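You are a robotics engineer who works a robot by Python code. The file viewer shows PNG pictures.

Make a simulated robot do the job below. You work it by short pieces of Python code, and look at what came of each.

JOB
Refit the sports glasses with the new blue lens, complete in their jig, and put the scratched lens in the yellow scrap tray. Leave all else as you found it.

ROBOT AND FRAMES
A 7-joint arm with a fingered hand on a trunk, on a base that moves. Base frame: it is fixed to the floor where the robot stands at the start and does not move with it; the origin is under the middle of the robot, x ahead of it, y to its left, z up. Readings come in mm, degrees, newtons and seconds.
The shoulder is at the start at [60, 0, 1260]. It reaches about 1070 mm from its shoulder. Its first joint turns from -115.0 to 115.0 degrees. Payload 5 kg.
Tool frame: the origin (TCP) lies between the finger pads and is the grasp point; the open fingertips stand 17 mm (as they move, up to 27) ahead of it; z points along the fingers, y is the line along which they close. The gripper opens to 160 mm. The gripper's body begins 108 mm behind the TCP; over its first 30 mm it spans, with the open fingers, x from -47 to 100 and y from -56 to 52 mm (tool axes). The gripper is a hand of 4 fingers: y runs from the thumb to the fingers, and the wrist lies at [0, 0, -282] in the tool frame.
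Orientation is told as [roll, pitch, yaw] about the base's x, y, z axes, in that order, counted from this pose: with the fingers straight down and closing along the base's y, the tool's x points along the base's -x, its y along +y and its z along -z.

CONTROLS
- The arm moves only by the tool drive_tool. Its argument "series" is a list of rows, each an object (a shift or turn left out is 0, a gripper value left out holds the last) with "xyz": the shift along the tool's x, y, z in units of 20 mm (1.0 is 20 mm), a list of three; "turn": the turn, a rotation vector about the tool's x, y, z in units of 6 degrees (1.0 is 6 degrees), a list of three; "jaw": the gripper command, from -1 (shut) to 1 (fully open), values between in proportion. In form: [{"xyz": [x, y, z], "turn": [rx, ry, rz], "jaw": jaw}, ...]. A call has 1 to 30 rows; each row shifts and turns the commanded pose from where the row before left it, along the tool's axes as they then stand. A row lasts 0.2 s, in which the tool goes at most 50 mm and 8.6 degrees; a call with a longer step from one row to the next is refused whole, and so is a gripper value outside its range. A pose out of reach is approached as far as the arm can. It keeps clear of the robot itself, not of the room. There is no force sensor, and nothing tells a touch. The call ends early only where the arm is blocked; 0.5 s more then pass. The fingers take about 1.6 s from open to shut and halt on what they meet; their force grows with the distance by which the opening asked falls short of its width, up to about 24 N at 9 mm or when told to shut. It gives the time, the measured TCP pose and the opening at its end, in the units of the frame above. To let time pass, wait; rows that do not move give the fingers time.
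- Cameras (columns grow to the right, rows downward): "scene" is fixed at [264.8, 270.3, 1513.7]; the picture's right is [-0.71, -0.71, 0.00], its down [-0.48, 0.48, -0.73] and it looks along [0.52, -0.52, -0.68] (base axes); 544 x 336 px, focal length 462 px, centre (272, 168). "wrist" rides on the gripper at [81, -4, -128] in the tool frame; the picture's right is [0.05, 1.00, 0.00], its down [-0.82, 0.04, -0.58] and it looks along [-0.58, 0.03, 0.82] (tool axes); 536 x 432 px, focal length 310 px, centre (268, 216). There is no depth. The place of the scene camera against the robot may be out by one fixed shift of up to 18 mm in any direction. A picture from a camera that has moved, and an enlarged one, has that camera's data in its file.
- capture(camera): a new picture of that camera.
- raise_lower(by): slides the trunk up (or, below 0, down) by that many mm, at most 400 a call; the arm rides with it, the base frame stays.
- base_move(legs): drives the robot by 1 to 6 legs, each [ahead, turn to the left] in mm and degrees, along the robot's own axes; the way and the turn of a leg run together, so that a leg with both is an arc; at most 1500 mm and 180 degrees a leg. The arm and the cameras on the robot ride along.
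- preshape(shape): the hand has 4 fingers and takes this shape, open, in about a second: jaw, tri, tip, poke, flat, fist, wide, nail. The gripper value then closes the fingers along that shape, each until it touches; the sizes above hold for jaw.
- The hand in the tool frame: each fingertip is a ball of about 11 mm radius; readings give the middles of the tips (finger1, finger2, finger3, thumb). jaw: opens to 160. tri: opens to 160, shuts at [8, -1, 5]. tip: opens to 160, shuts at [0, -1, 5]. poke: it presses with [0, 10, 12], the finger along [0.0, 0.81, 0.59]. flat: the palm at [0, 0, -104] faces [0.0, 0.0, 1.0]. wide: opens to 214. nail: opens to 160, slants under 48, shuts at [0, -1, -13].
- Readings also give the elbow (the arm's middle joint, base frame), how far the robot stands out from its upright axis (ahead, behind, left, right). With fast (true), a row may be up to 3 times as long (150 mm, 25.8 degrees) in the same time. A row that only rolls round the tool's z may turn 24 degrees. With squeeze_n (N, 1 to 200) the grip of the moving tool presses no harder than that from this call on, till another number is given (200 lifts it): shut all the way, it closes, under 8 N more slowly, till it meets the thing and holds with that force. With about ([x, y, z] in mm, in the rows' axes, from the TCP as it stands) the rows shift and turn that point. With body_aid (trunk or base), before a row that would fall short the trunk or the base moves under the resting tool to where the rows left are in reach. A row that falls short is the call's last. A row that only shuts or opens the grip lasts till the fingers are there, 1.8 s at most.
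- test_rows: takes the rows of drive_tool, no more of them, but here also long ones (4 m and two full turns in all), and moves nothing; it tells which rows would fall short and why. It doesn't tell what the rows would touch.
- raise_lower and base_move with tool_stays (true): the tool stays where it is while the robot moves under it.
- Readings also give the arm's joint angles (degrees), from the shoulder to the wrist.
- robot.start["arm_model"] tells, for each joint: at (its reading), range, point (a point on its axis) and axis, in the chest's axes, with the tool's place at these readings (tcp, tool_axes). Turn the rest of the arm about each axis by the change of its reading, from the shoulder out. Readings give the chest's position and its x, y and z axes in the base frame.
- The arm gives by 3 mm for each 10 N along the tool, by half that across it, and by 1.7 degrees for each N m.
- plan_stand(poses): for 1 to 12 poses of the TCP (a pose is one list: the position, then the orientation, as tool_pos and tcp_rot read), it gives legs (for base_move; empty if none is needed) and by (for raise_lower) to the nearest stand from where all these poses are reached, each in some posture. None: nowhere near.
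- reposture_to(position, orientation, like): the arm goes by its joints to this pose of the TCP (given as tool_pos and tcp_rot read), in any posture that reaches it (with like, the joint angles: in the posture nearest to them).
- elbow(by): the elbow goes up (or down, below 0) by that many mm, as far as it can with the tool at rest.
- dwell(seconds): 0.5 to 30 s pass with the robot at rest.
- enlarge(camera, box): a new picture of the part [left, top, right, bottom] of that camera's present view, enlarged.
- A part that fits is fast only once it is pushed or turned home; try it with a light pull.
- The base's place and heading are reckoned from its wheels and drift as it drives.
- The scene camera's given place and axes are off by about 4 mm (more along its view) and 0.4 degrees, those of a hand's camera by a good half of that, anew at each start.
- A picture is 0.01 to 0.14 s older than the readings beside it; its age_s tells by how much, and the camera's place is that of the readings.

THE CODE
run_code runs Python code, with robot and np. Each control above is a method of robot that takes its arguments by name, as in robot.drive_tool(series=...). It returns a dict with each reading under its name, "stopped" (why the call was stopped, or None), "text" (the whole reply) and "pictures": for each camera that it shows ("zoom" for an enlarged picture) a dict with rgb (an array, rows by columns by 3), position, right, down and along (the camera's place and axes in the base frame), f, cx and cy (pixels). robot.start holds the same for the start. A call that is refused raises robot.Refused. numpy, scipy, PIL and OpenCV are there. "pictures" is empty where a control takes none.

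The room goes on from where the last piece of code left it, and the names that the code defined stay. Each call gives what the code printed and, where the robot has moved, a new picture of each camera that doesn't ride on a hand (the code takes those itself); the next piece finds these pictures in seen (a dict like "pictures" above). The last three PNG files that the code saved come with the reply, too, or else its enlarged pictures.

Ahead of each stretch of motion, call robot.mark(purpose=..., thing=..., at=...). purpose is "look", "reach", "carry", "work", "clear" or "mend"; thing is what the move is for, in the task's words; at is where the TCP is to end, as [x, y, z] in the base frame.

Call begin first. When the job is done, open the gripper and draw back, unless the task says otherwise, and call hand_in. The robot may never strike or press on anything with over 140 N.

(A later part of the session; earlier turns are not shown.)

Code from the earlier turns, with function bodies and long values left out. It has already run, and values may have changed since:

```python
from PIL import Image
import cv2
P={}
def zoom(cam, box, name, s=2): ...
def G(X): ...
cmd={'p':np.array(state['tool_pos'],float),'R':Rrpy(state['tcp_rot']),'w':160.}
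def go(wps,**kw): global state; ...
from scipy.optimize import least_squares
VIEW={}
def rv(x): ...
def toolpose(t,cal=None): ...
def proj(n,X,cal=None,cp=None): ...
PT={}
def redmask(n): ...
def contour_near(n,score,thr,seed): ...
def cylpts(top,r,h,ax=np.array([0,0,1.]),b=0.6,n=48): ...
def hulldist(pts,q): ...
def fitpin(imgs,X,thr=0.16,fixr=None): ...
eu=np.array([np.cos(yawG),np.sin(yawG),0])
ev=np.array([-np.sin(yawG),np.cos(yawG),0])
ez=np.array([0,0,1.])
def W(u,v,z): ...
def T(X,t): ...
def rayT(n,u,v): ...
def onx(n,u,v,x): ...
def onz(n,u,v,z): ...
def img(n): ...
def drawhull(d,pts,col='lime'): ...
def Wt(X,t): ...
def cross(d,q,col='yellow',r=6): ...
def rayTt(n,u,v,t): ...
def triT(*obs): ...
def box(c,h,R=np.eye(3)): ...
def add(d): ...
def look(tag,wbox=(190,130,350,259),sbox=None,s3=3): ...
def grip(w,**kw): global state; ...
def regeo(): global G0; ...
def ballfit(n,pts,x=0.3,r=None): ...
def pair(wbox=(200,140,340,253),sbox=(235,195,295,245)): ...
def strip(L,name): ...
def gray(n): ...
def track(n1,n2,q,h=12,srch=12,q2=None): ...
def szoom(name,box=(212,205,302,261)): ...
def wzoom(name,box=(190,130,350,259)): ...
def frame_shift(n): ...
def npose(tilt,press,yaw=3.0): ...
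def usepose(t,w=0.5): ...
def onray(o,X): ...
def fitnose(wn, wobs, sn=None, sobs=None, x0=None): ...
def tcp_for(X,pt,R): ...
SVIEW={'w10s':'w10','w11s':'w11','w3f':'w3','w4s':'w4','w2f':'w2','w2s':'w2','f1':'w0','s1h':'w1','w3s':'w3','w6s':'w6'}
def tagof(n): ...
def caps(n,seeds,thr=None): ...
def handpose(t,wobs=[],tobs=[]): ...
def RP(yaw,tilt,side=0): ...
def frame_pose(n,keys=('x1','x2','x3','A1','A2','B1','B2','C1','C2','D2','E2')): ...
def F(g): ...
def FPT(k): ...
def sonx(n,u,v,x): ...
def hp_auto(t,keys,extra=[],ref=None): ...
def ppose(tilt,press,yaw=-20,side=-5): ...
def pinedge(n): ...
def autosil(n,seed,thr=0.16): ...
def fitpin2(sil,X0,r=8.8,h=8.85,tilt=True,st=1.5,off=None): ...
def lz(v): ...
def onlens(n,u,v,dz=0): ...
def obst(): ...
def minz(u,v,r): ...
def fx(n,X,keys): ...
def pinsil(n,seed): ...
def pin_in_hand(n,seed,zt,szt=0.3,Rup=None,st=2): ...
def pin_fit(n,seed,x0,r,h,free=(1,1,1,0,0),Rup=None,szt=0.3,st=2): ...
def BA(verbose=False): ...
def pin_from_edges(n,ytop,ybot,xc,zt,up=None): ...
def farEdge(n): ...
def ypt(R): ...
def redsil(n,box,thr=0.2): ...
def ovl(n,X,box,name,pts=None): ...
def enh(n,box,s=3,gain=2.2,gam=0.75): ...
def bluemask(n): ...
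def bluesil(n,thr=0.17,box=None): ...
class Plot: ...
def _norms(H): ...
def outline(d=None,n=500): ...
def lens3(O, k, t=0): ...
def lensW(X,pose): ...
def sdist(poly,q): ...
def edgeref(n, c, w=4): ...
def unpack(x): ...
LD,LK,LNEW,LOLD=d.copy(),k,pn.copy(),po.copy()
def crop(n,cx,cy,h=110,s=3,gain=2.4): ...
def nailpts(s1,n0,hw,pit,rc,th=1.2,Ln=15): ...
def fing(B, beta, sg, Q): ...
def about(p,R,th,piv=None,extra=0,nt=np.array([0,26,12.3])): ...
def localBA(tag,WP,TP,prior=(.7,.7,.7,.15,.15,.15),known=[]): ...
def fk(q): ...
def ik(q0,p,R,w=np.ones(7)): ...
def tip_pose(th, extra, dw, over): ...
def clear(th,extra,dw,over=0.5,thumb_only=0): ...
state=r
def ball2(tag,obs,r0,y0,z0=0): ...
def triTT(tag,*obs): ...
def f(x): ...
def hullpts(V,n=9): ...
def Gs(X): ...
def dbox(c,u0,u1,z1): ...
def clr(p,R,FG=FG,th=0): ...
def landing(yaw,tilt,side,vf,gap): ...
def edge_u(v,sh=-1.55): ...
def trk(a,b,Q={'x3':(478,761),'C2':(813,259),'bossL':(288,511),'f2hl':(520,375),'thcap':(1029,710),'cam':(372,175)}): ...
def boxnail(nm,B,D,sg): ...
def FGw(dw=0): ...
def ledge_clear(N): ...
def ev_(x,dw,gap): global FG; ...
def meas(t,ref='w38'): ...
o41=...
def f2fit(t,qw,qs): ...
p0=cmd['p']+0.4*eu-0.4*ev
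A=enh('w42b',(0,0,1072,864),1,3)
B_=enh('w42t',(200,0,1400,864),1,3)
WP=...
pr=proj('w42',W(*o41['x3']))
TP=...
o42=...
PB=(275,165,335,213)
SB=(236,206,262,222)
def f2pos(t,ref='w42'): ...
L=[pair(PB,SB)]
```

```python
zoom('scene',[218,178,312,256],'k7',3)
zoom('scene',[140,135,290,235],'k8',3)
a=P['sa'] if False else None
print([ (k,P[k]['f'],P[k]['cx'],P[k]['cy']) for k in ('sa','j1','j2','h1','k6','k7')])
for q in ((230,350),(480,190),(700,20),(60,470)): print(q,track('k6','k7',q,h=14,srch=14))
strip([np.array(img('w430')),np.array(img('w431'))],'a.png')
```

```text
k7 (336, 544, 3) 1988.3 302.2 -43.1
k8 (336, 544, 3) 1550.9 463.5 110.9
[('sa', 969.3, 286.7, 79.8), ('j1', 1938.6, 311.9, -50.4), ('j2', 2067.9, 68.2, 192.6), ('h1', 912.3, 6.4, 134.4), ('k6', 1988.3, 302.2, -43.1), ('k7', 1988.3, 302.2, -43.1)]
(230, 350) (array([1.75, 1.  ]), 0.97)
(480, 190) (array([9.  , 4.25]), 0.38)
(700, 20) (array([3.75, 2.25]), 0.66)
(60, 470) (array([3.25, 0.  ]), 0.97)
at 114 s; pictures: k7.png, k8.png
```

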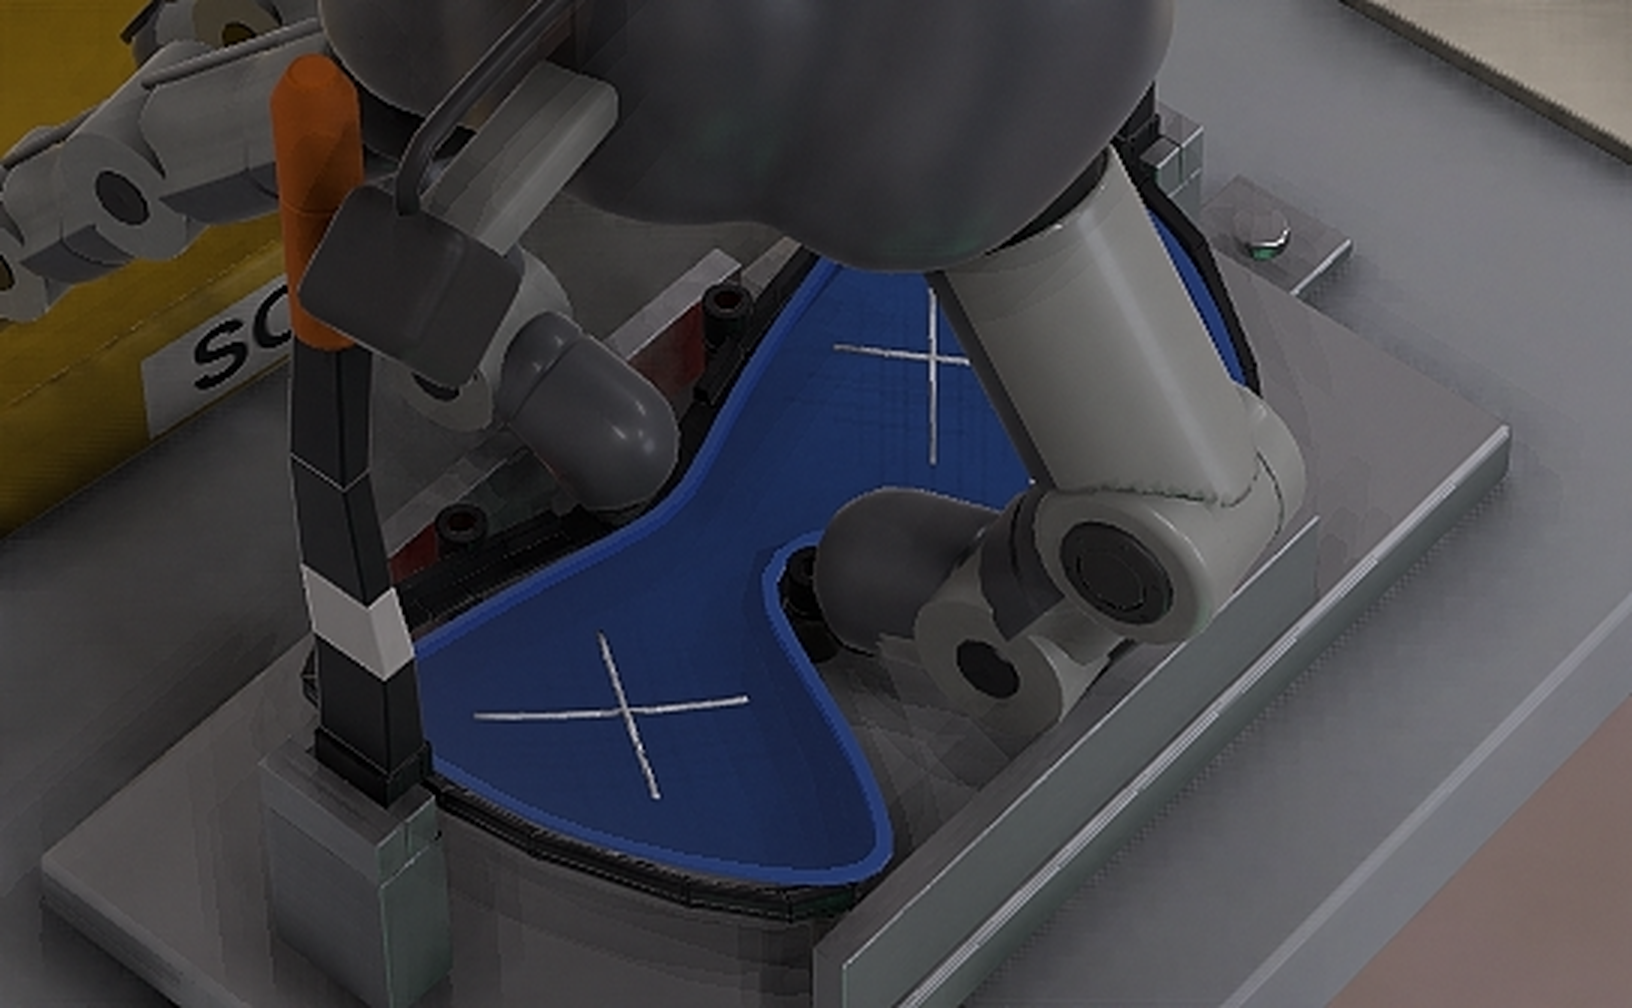

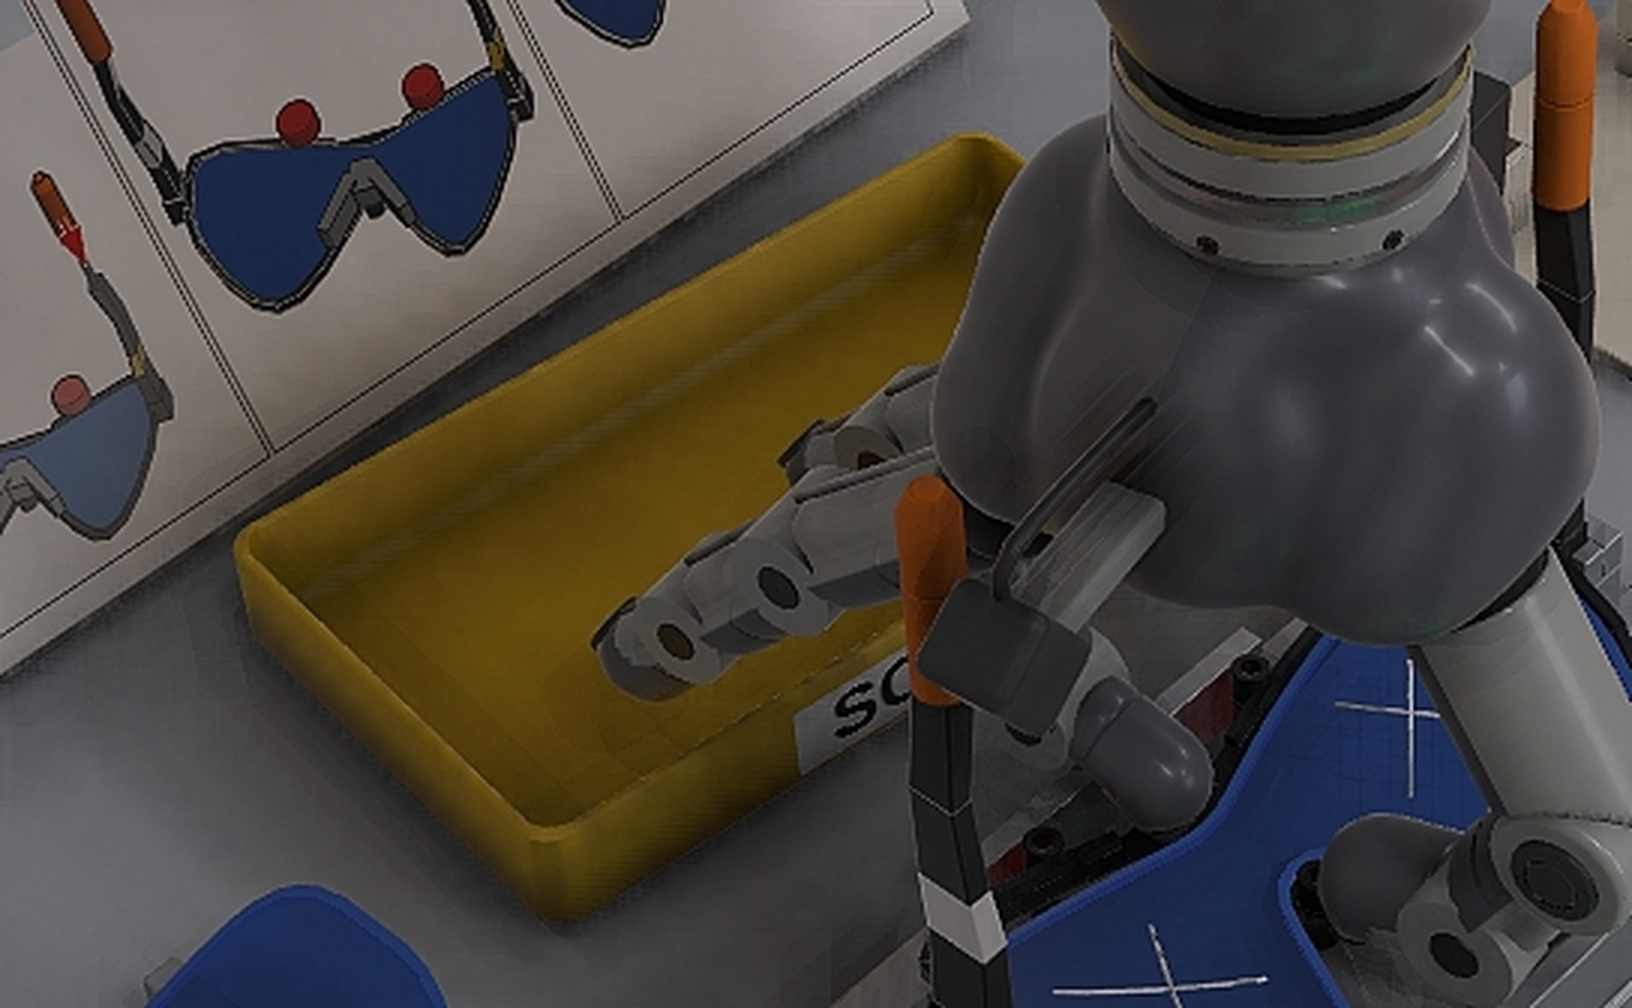

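```python
t='w432'; SVIEW['k7']=t
WP={'nboss':[('w432a',362,479),('w432s',774,573)],'bossL':[('w432',715,321),('w432s',286,511)],'bossR':[('w432',633,529),('w432s',656,201)],
 'D2':[('w432a',679,105),('w432s',478,661)],'E2':[('w432a',241,98),('w432s',686,759)],'x3':[('w432',515,228),('w432s',517,775)],'E1':[('w432',608,143),('w432s',304,781)],'D1':[('w432',423,144),('w432s',559,894)],
 'C2':[('w432',564,531),('w432s',804,267)],'B1':[('w432a',290,779),('w432s',943,430)],'x2':[('w432',504,548),('w432s',942,284)]}
TP={'thcap':[(t,)+caps(t,[(292,380,14)])[0],(t+'s',)+caps(t+'s',[(1019,715,35)])[0]],'big':[(t,76,489),(t+'s',1199,581)]}
o43=localBA(t,WP,TP,known=[('thcap',0,13.25,0.2),('big',0,15.15,0.2),('nboss',2,834.7,0.2),('bossL',2,838.14,0.2),('nboss',1,0.7,0.3)])
# scratch positions in lens coordinates (seated reference: w31)
SCR={k:G(PT[k]) for k in ('A1','A2','B1','B2','C1','C2','D1','D2','E1','E2','x1','x2','x3')}
SCR={k:np.array([v[0]+24,v[1]-0.1,0.00385*(v[1]-0.1)**2+0.4]) for k,v in SCR.items()}
def fitlens(pts,sils,x0,verbose=True):
    A=lens3(outline(LD),LK)
    def f(x):
        r=[(proj(n,lensW(SCR[k][None],x))[0]-(u,v))/1.5 for k,n,u,v in pts]
        r+=[sdist(proj(n,lensW(A,x)),c)/sd for n,c,sd in sils]
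        return np.concatenate(r)
    s=least_squares(f,x0,loss='soft_l1'); C=np.sqrt(np.diag(np.linalg.pinv(s.jac.T@s.jac)))
    if verbose: print('lens',np.round(s.x,2),'sd',np.round(C,2),'rms',np.sqrt(np.mean(s.fun**2)))
    return s.x
pts=[(k,)+o for k in WP if k in SCR for o in WP[k]]+[('A1',t,403,506),('C1',t,366,594),('A2',t,501,631),('B2',t,551,623)]
xl=fitlens(pts,[],np.r_[-27,0,831,0,0,5])
def lens_clear(x):
    A=Gs(lensW(lens3(outline(LD,120),LK,0.9),x)); return A
A=lens_clear(xl)
pl=Plot(90,-90,-105,15,8,5); O=outline(LD); pl.line(O[:,::-1]+[0.3,-0.3],(180,180,180),True); pl.line(A[:,[1,0]],(0,0,255),True)
for a in A[::3]: cv2.putText(pl.im,'%.1f'%(a[2]-829.7-0.004*(a[1]-.3)**2),pl.q(a[1],a[0]),0,0.4,(200,0,0))
for c_,r_ in (((0.6,-44.3),4.25),((30.2,-0.8),4.5),((-29.8,-0.8),4.5),((84,-34),5),((-83.4,-34),5)): pl.circ(c_,r_)
pl.line([(55,-91.7),(-55,-91.7),(-55,-97),(55,-97)],(0,0,0),True); pl.line([(40,5.7),(-40,5.7),(-40,10.6),(40,10.6)],(0,0,0),True)
b43=f2fit(t,[(742,542),(752,488),(787,438),(755,607),(800,667),(844,692)],[(589,398),(584,433),(564,465),(538,486),(502,497),(578,352)])
c=G(Wt(b43[:3],t)); pl.circ(c[[1,0]],11,(0,150,0)); c=G(Wt(o43['thcap']*[0,1,1]+[0,22.2,6.9],t)); pl.circ(c[[1,0]],13,(0,150,0)); print('thumb',c)
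pl.save('pl.png')
```

```text
w432 hand [-33.08   1.78 823.74] cmd [-32.98   2.44 823.19] ypt [8.1 1.9 0.8] d [ 0.29 -0.05  0.55 -0.01 -0.04 -0.11]
  nboss [-44.19   0.65 834.67] [0.5, 0.8]
  bossL [ -0.76  30.41 838.16] [0.8, 0.5]
  bossR [ -1.78 -28.43 839.82] [2.1, 0.8]
  D2 [-29.12  31.2  835.88] [0.5, 1.0]
  E2 [-55.35  27.51 837.04] [0.3, 0.6]
  x3 [-45.22  42.59 840.28] [0.7, 0.4]
  E1 [-32.69  60.88 846.34] [1.4, 0.9]
  D1 [-62.48  55.08 846.57] [0.5, 0.3]
  C2 [-18.99 -33.61 837.05] [0.7, 0.3]
  B1 [-45.72 -25.64 836.13] [0.3, 0.4]
  x2 [-33.96 -39.47 839.91] [0.3, 0.1]
  thcap [ 13.3  -48.5  -25.43] [0.6, 0.4]
  big [ 15.15 -68.51 -61.72] [0.2, 0.1]
lens [-28.5    1.29 831.78   0.48   3.57   3.9 ] sd [0.09 0.12 0.21 0.14 0.34 0.1 ] rms 0.9919216011089107
ball [  0.25  26.05 -15.91  10.8 ] res [ 0.1  0.  -0.3  0.1  0.2  0.1 -0.2  0.   0.   0.1  0.1 -0.3  0.   0.1]
   f2 centre [ -7.83   5.4  840.5 ]
thumb [-59.67  -2.24 841.4 ]
at 114 s; pictures: pl.png
```

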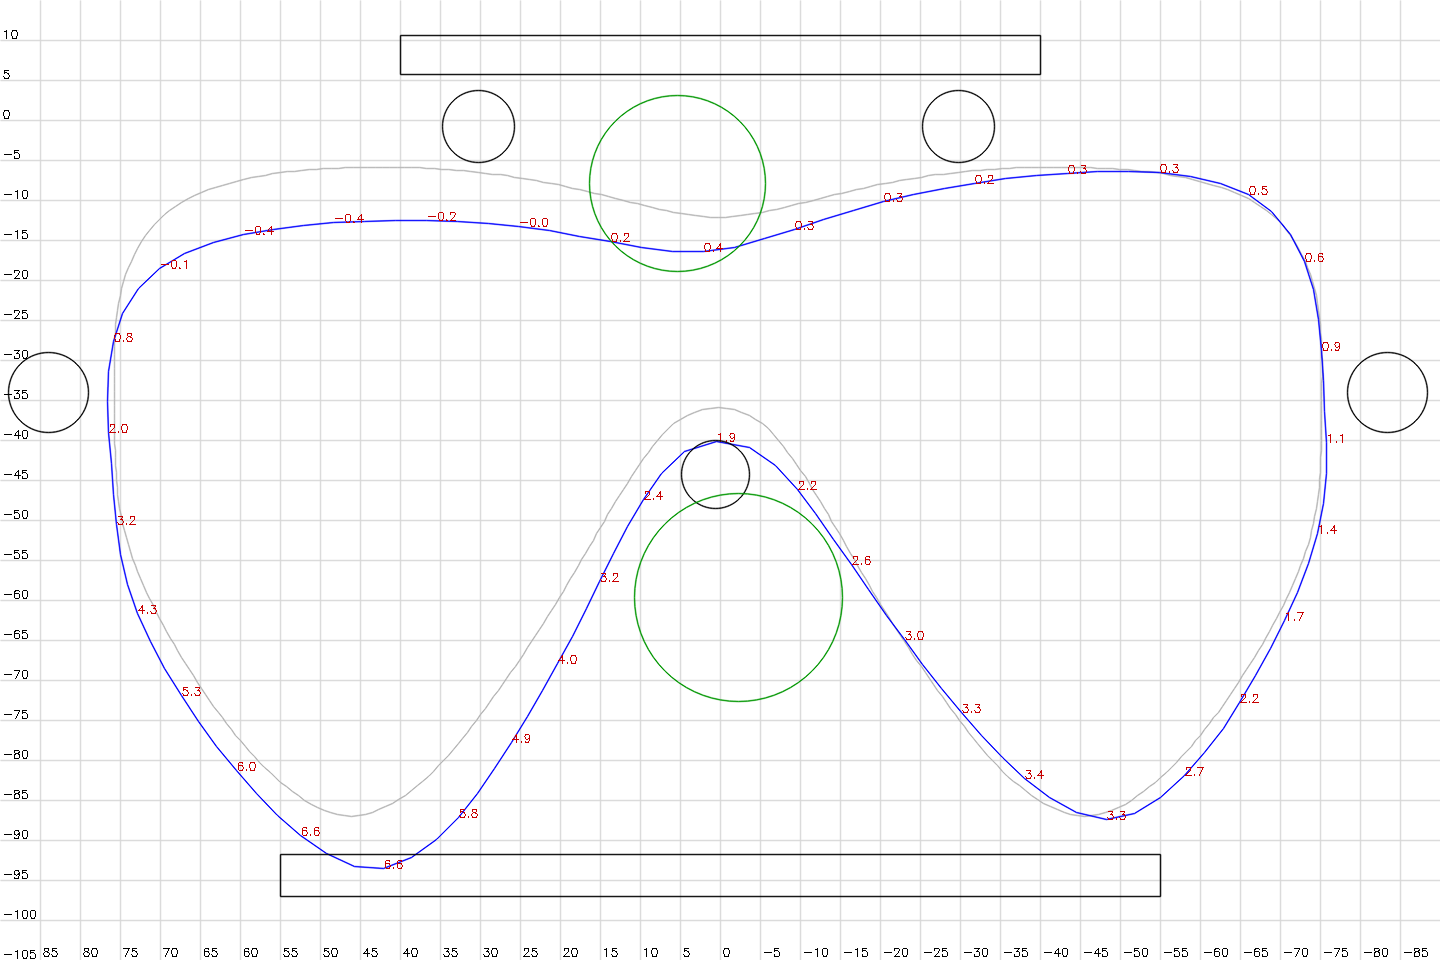

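```python
cp=np.array([0,26,-5.]); Cp=cmd['p']+cmd['R']@cp
R2=RP(9,0,-1.2)
p2=Cp-R2@cp
FG=FGw(-0.9)
for du in (0,-1.5,-3.2): print(clr(p2+du*eu+(toolpose('w432')[0]-cmd['p']),R2,FG))
PB=(270,165,335,217); SB=(238,206,268,224)
def f2pos(t,ref='w432'):
    a=track(ref+'a',t+'a',(775,555),h=40,srch=18); s=track(ref+'s',t+'s',(530,400),h=14,srch=22)
    le=track(ref+'a',t+'a',(665,95),h=14,srch=45); ls=track(ref+'s',t+'s',(517,775),h=14,srch=22); d2=track(ref+'s',t+'s',(480,666),h=10,srch=22); c2=track(ref+'s',t+'s',(812,268),h=10,srch=22); fr=track(ref+'s',t+'s',(286,511),h=14,srch=8)
    print('   wrist: f2',a[0]*2/14.3,'lens',le[0]*2/14.3,'| scene: f2',s[0]*3/8.7,s[1],'x3',ls[0]*3/8.7,'D2',d2[0]*3/8.7,'C2',c2[0]*3/8.7,'frame',fr[0]*3/8.7,'| thcap',caps(t,[(288,379,14)]))
def step(t,wps=None):
    if wps: go(wps)
    look(t,wbox=(190,130,350,259),sbox=(222,190,312,246)); SVIEW[t+'s']=t; usepose(t); f2pos(t); L.append(pair(PB,SB))
def showL(L): Image.fromarray(np.clip((np.concatenate(L,1)/255*2.4)**0.75*255,0,255).astype(np.uint8)).save('L.png')
L=[pair(PB,SB)]
step('w440',[(p2-0.6*eu+0.1*ez,R2,None,5),(p2-1.6*eu+0.1*ez,R2,None,5)])
step('w441',[(p2-3.3*eu+0.1*ez,R2,None,1)])
showL(L)
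```

```text
{'bwall': 0.9, 'fwall': 3.4, 'boss': 1.5, 'rim': 1.9, 'nailboss': 2.5, 'thnailz': 830.1, 'cam': 1.8}
{'bwall': 1.4, 'fwall': 2.8, 'boss': 2.7, 'rim': 2.4, 'nailboss': 4.0, 'thnailz': 830.1, 'cam': 3.3}
{'bwall': 2.0, 'fwall': 2.1, 'boss': 4.2, 'rim': 3.0, 'nailboss': 5.7, 'thnailz': 830.1, 'cam': 5.0}
t 114.3 stopped None pos [ 699.8 -144.6  824.6] rot [-0.2, -1.3, -76.0] w 31.1 | err [0.77, -0.43, 0.41] [-0.15, 0.17, -0.0]
  tips [[30.5, 126.1, -14.8], [0.2, 27.3, -12.6], [-30.4, 125.0, -15.4], [-0.2, -27.3, -14.0]] 
  q [9.9, 52.0, -7.8, 110.8, 11.5, 20.4, -49.8] chest [173.8, -0.5, 1259.9]
w440a (432, 536, 3) 1039.8 261.3 288.0
w440s (336, 544, 3) 2769.5 302.0 -132.0
   wrist: f2 [1.78 0.35] lens [ 2.97 -0.1 ] | scene: f2 [0.17 0.52] 0.99 x3 [-0.17  0.52] D2 [-0.26  0.34] C2 [-0.43  0.17] frame [-0.34  0.34] | thcap [(286.3, 379.0)]
t 115.2 stopped None pos [ 697.2 -145.2  824. ] rot [-0.3, -1.3, -75.9] w 31.2 | err [-0.14, -0.88, -0.19] [-0.17, 0.27, 0.09]
  tips [[30.5, 126.1, -14.8], [-0.8, 26.6, -10.9], [-30.4, 125.0, -15.4], [-0.1, -27.0, -13.4]] 
  q [9.8, 52.0, -7.9, 110.9, 11.5, 20.4, -49.7] chest [174.0, -0.7, 1259.9]
w441a (432, 536, 3) 1039.8 261.3 288.0
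w441s (336, 544, 3) 2769.5 302.0 -132.0
   wrist: f2 [2.2  0.31] lens [3.6  0.07] | scene: f2 [0.17 0.69] 0.99 x3 [-0.09  0.6 ] D2 [-0.17  0.52] C2 [3.19 0.69] frame [-0.34  0.43] | thcap [(288.2, 378.9)]
at 115 s; pictures: scene, w441a.png, w441s.png, L.png
```

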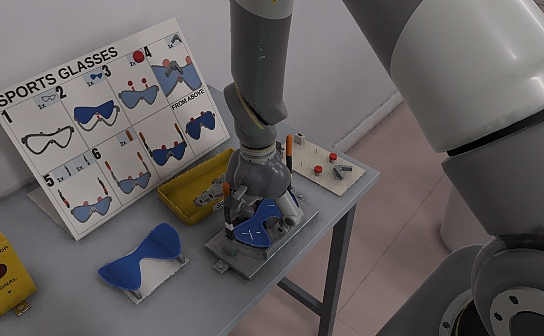

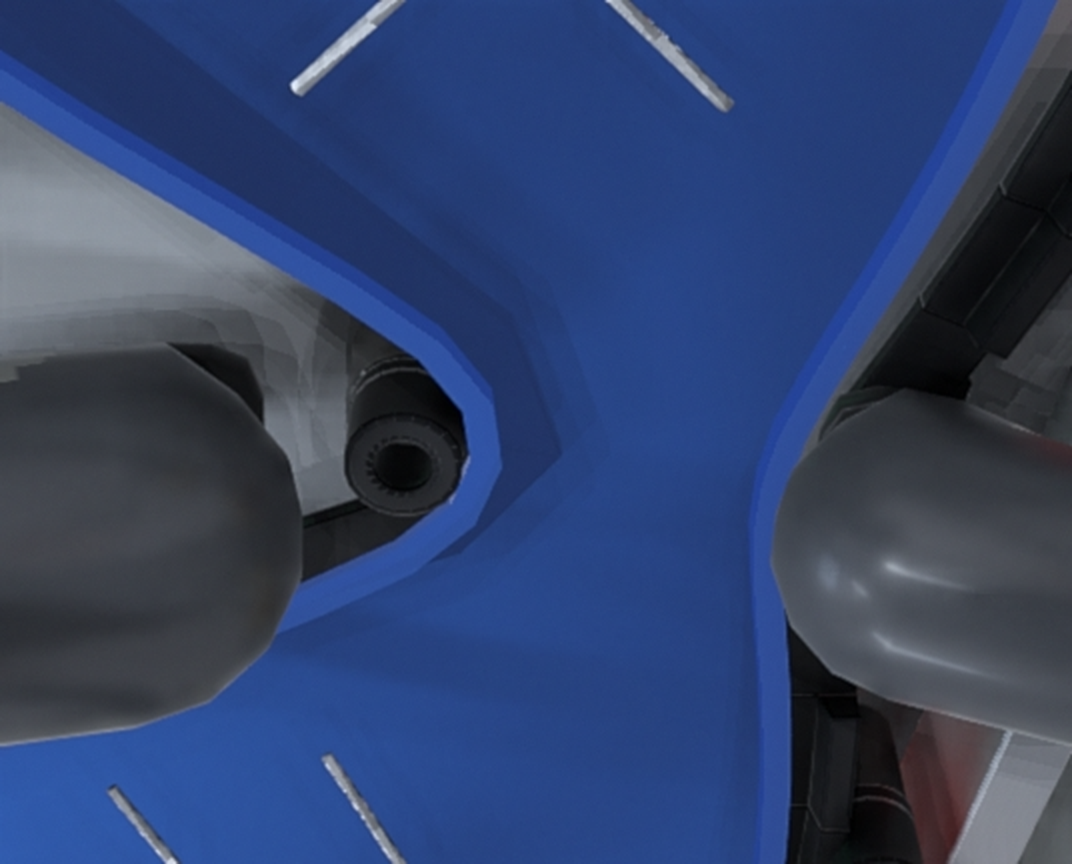

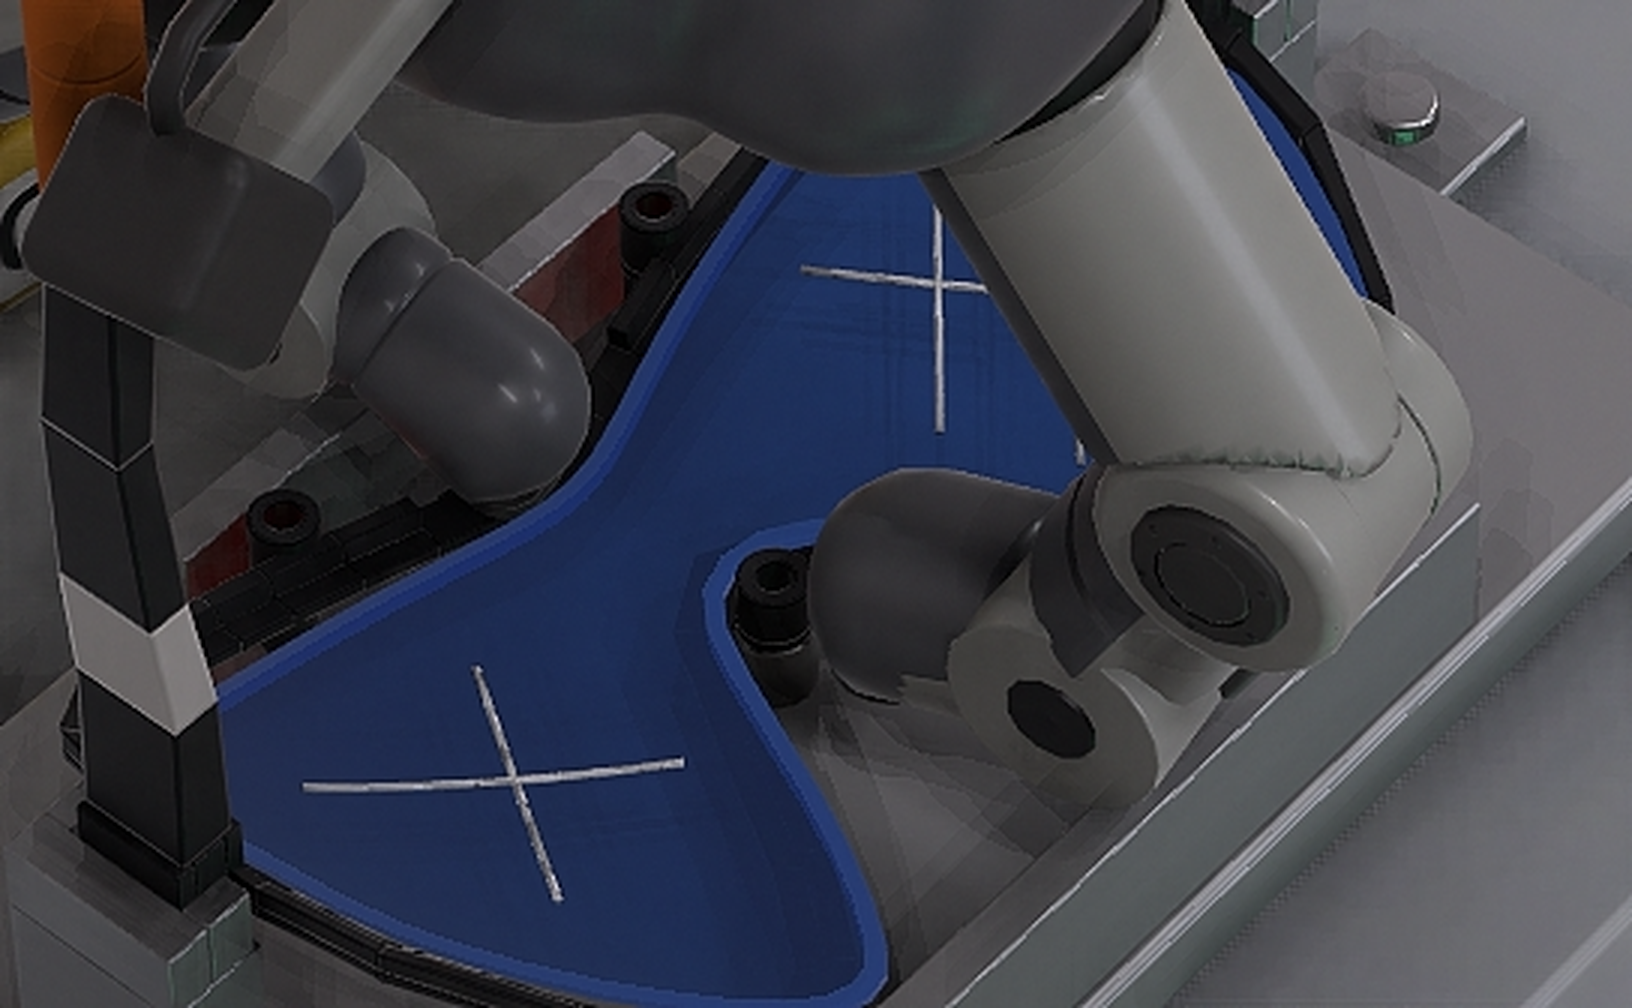

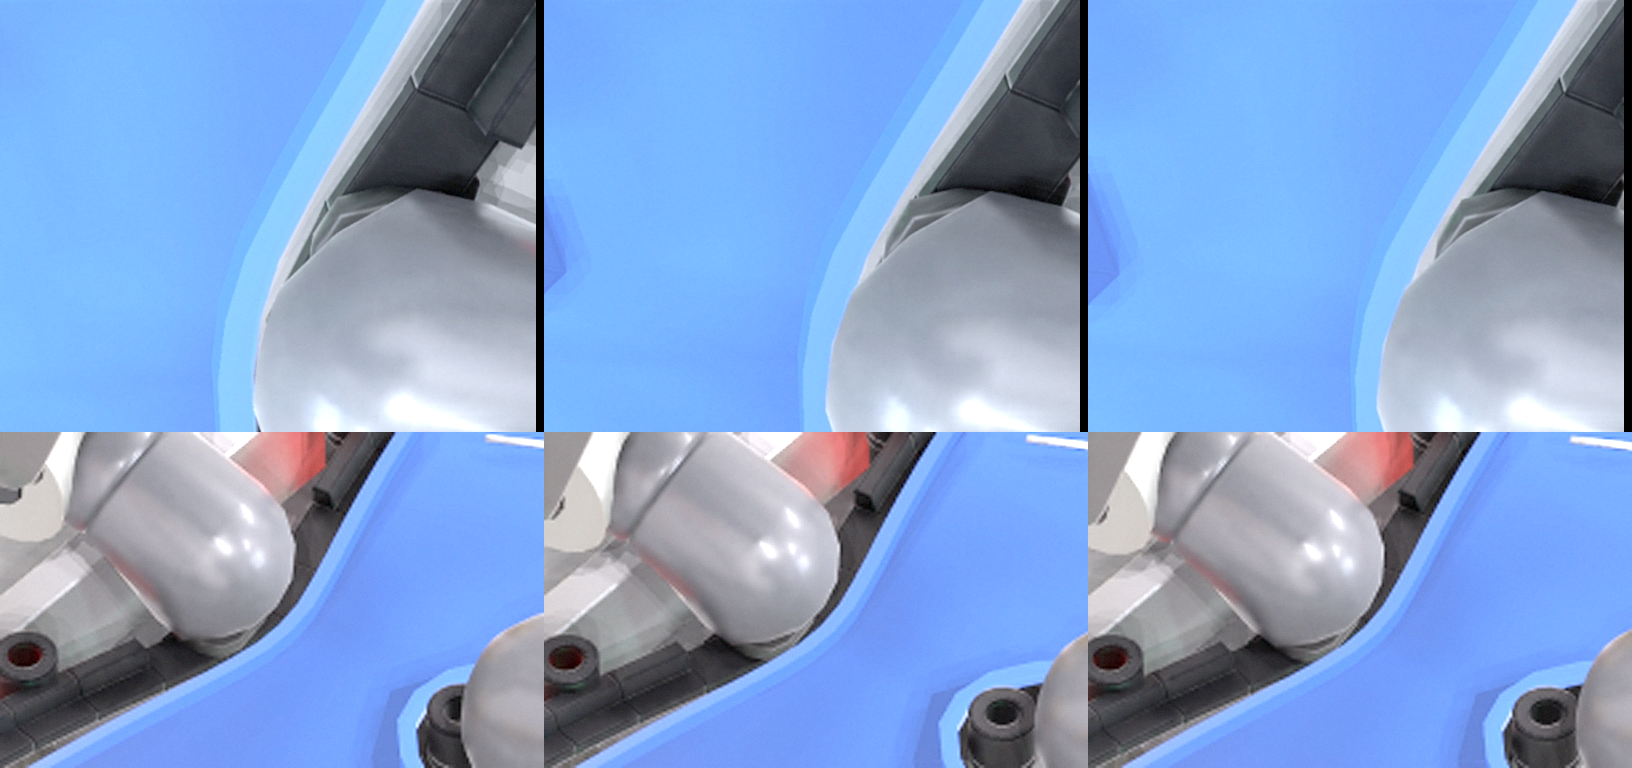

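```python
a=robot.capture(camera='scene')['pictures']['scene']['rgb']; b=robot.capture(camera='wrist')['pictures']['wrist']['rgb']
Image.fromarray(a).resize((1088,672),Image.LANCZOS).save('A.png')
Image.fromarray(np.clip((b/255*1.6)**0.8*255,0,255).astype(np.uint8)).resize((1072,864),Image.LANCZOS).save('B.png')
z=robot.enlarge(camera='scene',box=[222,190,312,246])['pictures']['zoom']['rgb']
Image.fromarray(np.clip((z/255*1.6)**0.8*255,0,255).astype(np.uint8)).resize((1632,1008),Image.LANCZOS).save('C.png')
print(state['fingertips'],state['width'],state['tool_pos'],state['tcp_rot'])
print(G(cmd['p']))
```

```text
[[30.5, 126.1, -14.8], [-0.8, 26.6, -10.9], [-30.4, 125.0, -15.4], [-0.1, -27.0, -13.4]] 31.2 [697.2, -145.2, 824.0] [-0.3, -1.3, -75.9]
[-36.38   1.78 824.19]
at 115 s; pictures: A.png, B.png, C.png
```

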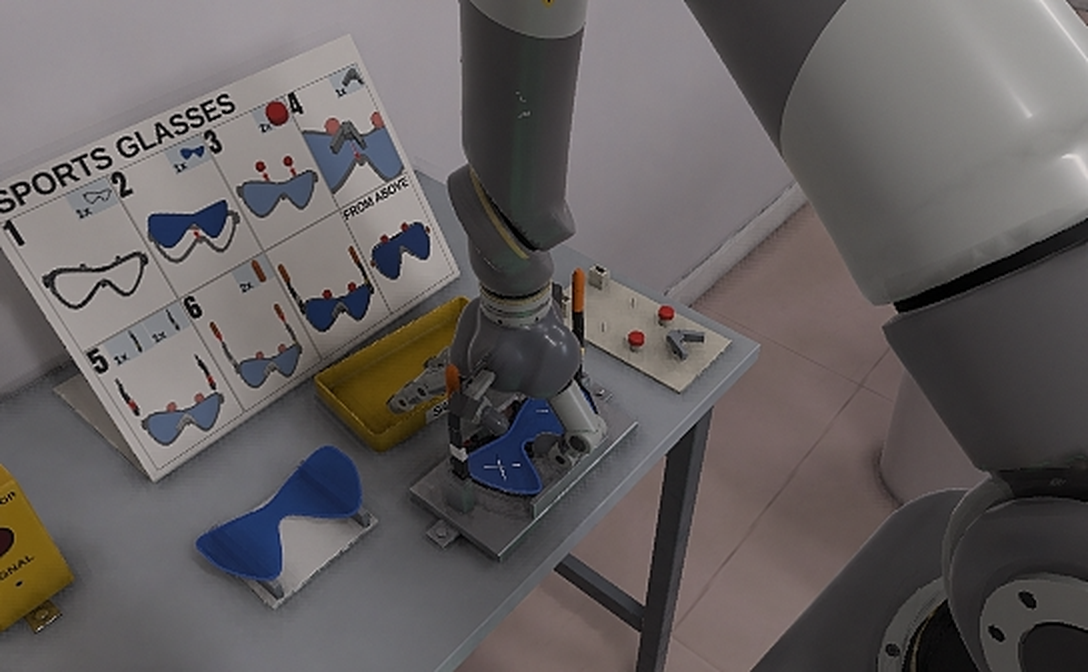

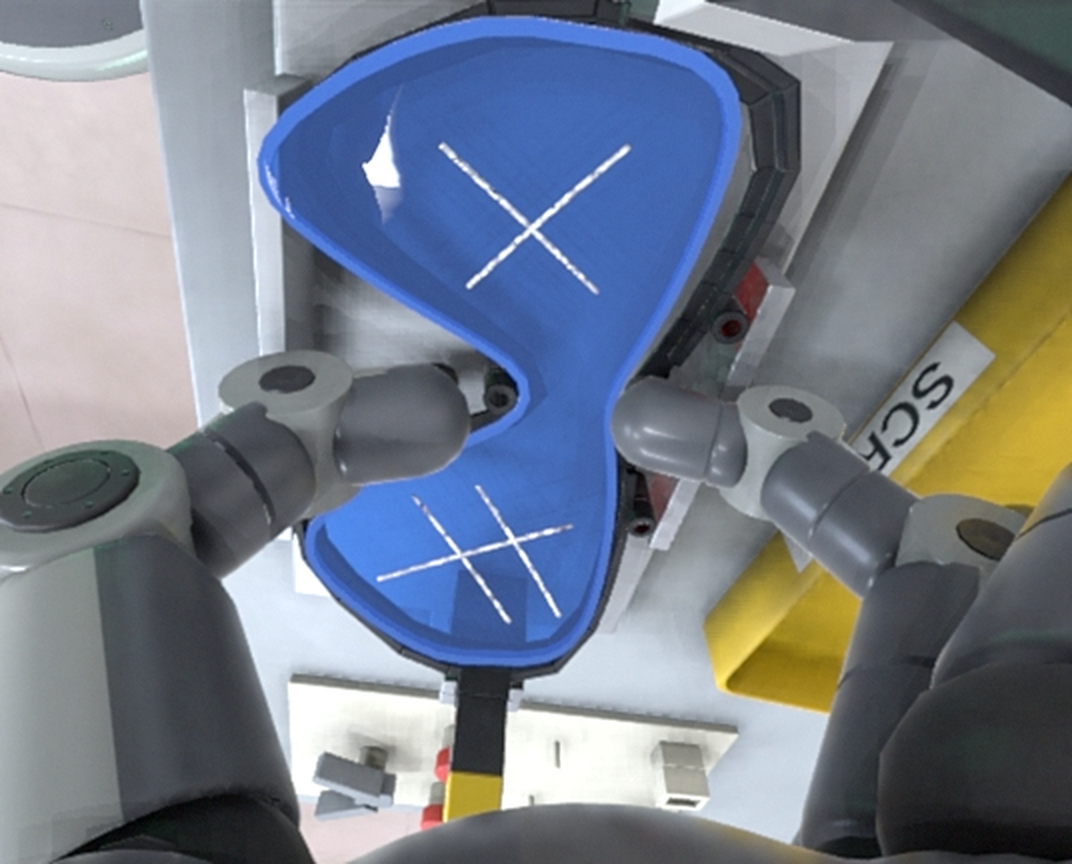

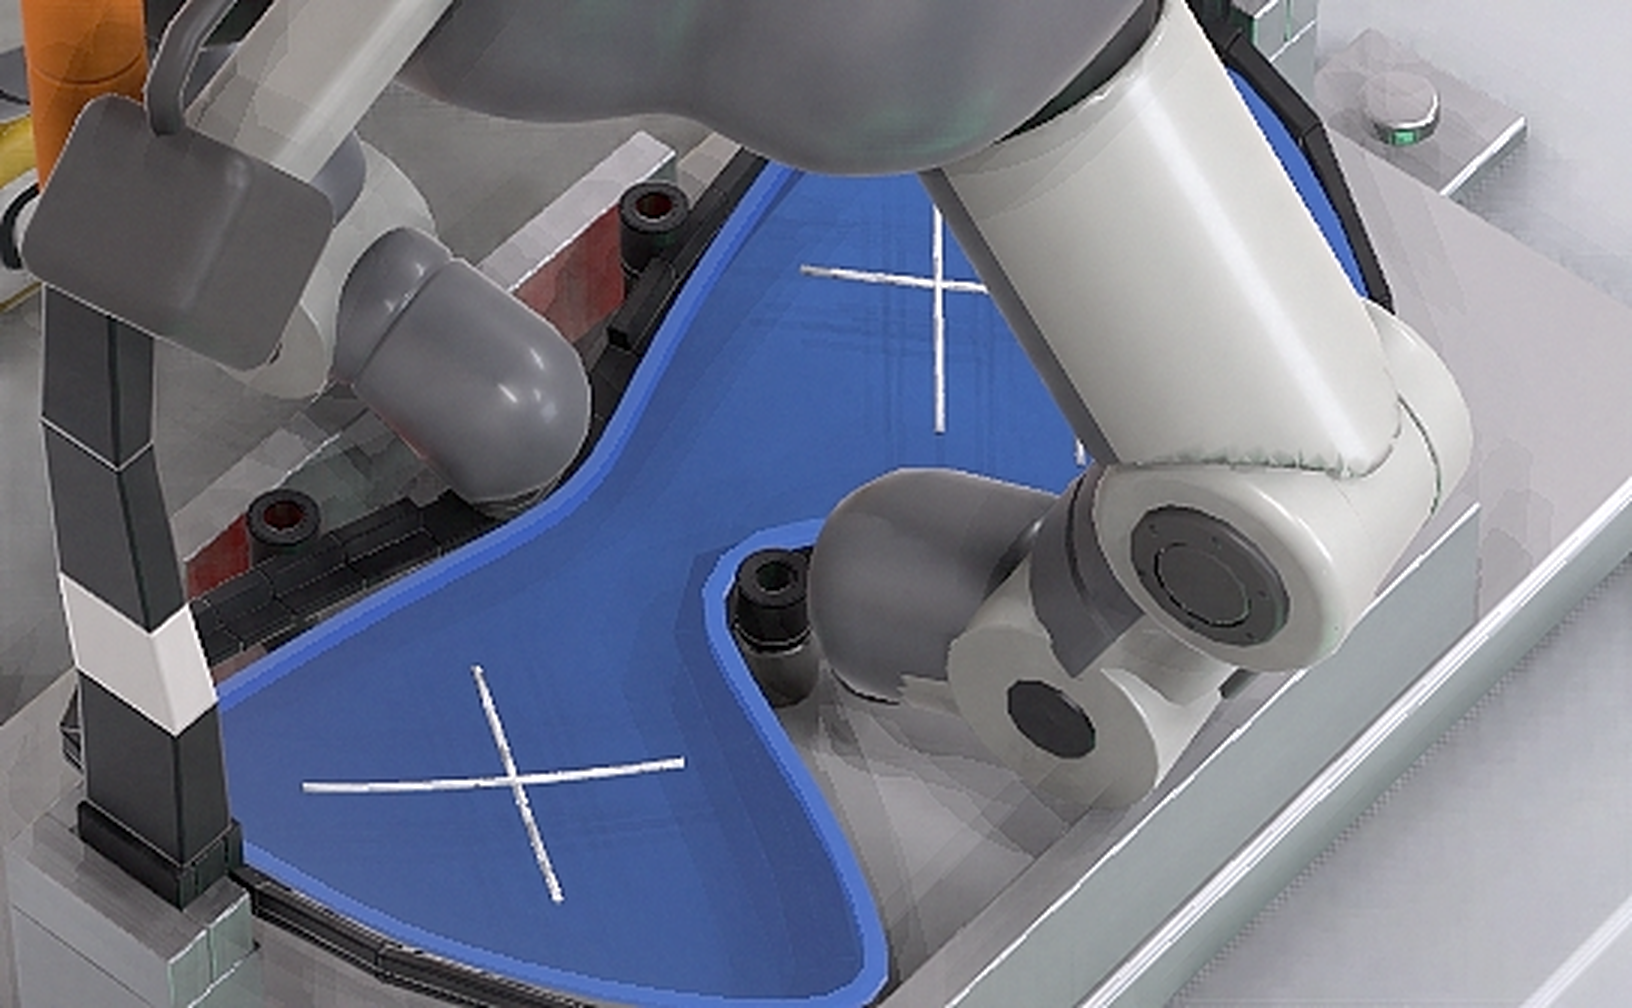

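```python
print(PB,SB)
L=[pair(PB,SB)]
p=cmd['p']+1.2*ez
robot.mark(purpose='work',thing='scratched lens',at=[float(x) for x in p])
step('w442',[(p,None,None,1.2)])
showL(L)
```

```text
(270, 165, 335, 217) (238, 206, 268, 224)
t 115.9 stopped None pos [ 698.  -145.6  825.3] rot [0.0, -1.3, -76.0] w 29.4 | err [0.66, -1.28, -0.09] [-0.1, -0.02, 0.0]
  tips [[30.5, 126.1, -14.8], [-0.1, 25.5, -10.9], [-30.4, 125.0, -15.4], [0.5, -27.8, -14.2]] 
  q [10.0, 51.9, -7.7, 111.0, 11.6, 20.0, -49.7] chest [174.0, -0.7, 1259.8]
w442a (432, 536, 3) 1039.8 261.3 288.0
w442s (336, 544, 3) 2769.5 302.0 -132.0
   wrist: f2 [ 1.15 -0.21] lens [ 2.69 -0.14] | scene: f2 [0.34 0.86] 0.99 x3 [-0.17  0.52] D2 [-0.17  0.43] C2 [-0.09  0.34] frame [-0.34  0.43] | thcap [(287.9, 378.4)]
at 116 s; pictures: scene, w442a.png, w442s.png, L.png
```

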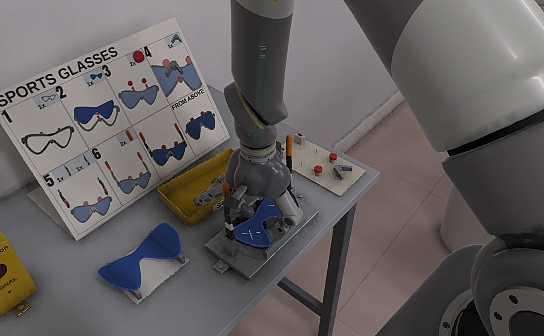

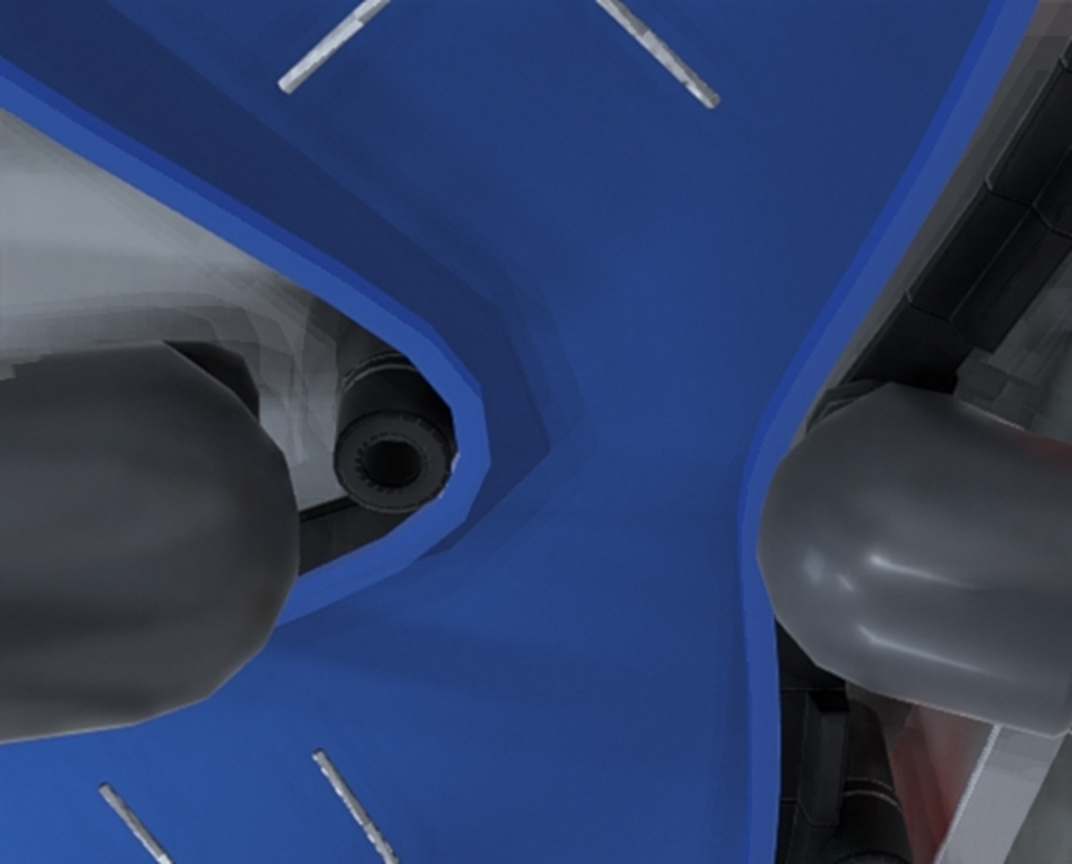

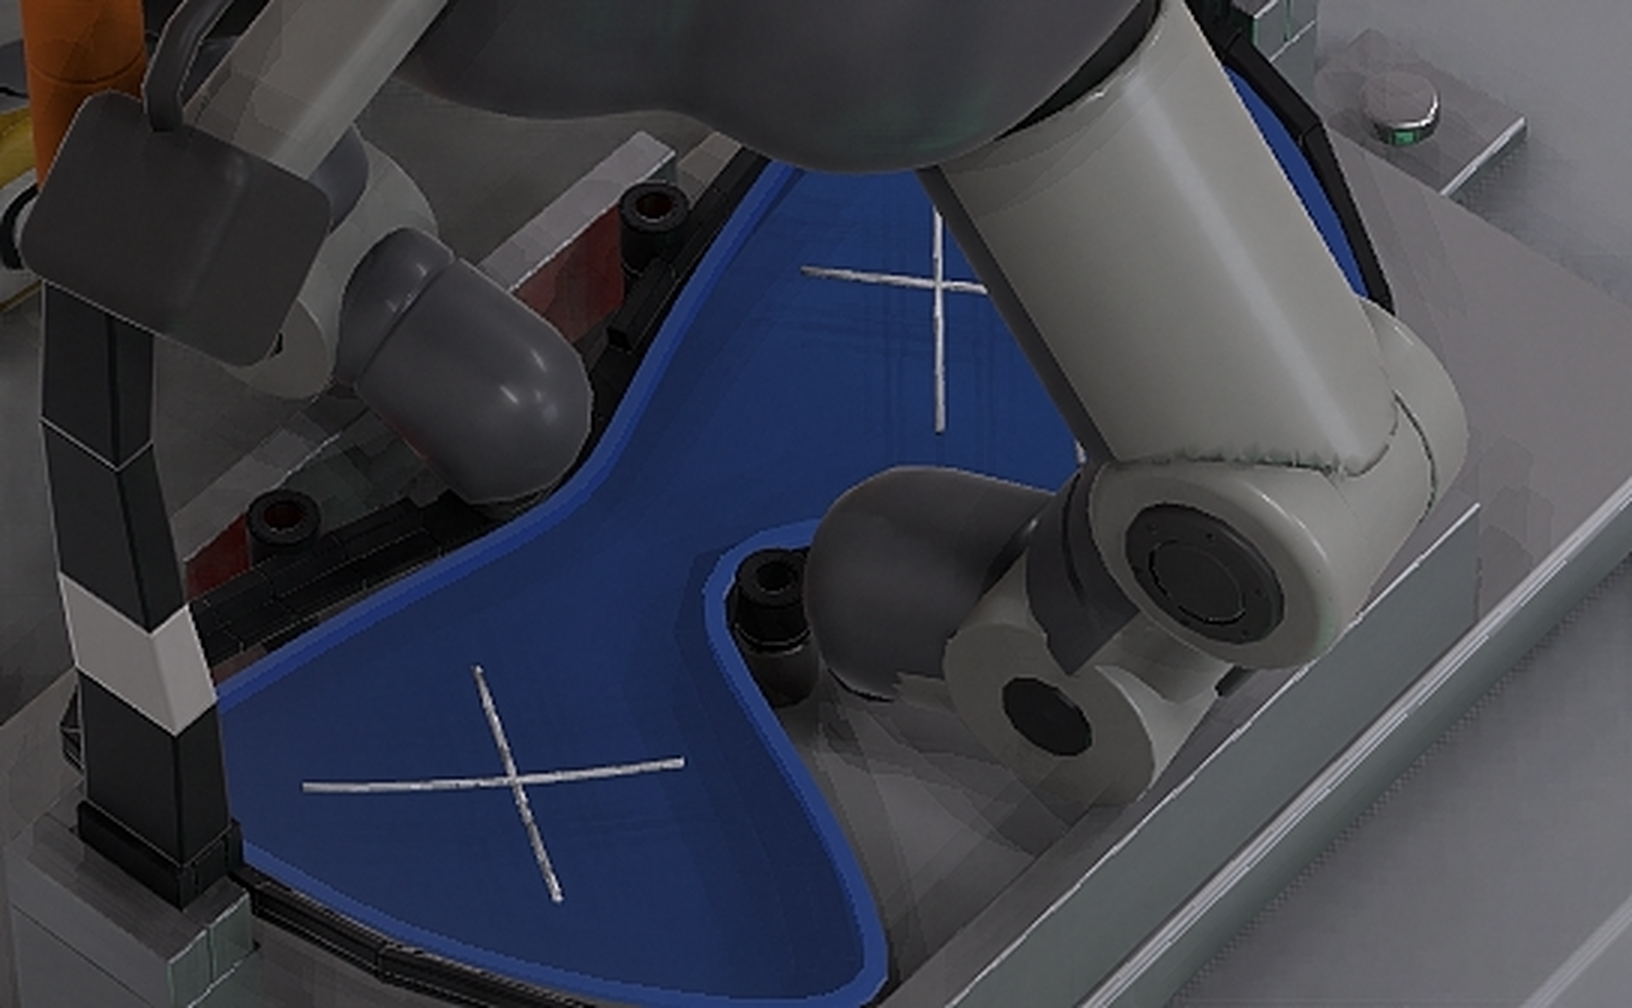

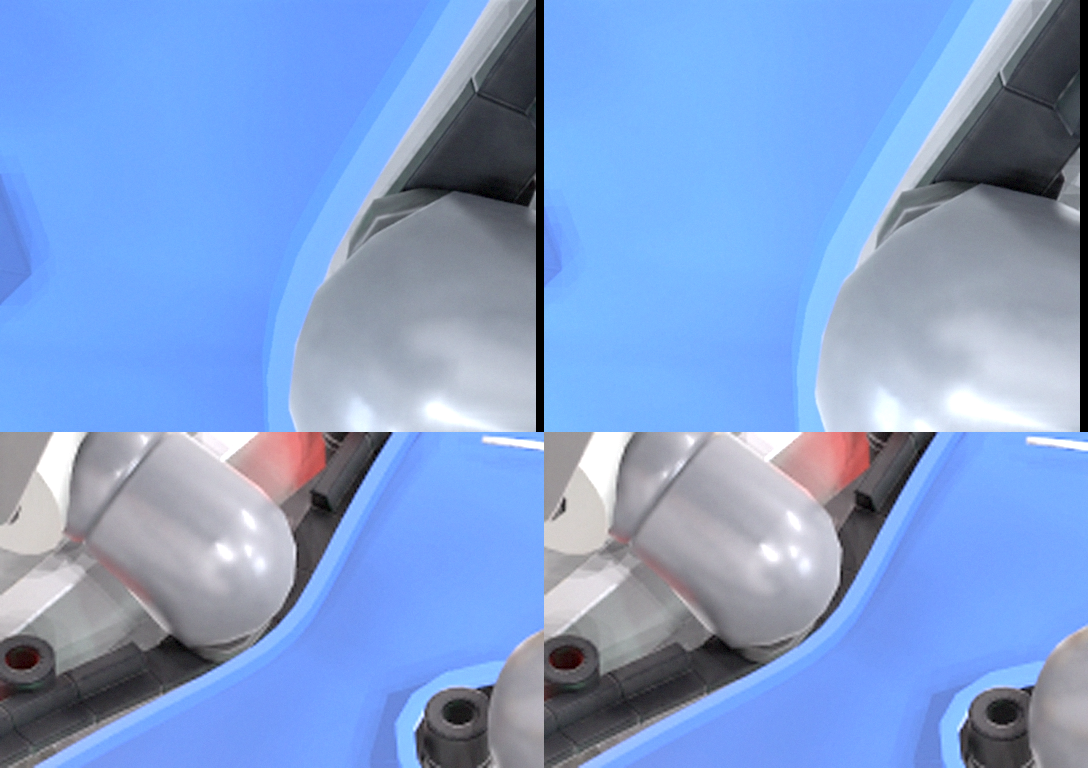

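```python
p=cmd['p']-2.0*eu
robot.mark(purpose='work',thing='scratched lens',at=[float(x) for x in p])
step('w443',[(p,None,None,2.0)])
showL(L[-2:])
import os
for n in ('w443a','w443s'): pass
```

```text
t 116.5 stopped None pos [ 697.2 -144.9  824.7] rot [0.1, -1.3, -76.0] w 29.8 | err [1.86, -0.4, -0.69] [-0.07, -0.12, 0.0]
  tips [[30.5, 126.1, -14.8], [-0.5, 26.8, -11.1], [-30.4, 125.0, -15.4], [0.5, -27.8, -14.2]] 
  q [10.2, 51.8, -7.6, 111.3, 11.7, 19.8, -49.7] chest [173.7, -0.7, 1260.4]
w443a (432, 536, 3) 1039.8 261.3 288.0
w443s (336, 544, 3) 2769.5 302.0 -132.0
   wrist: f2 [ 1.68 -0.17] lens [ 3.43 -0.03] | scene: f2 [0.52 0.78] 0.99 x3 [0.   0.34] D2 [0.   0.43] C2 [-0.43  0.17] frame [-0.26  0.43] | thcap [(288.0, 378.5)]
at 117 s; pictures: scene, w443a.png, w443s.png, L.png
```

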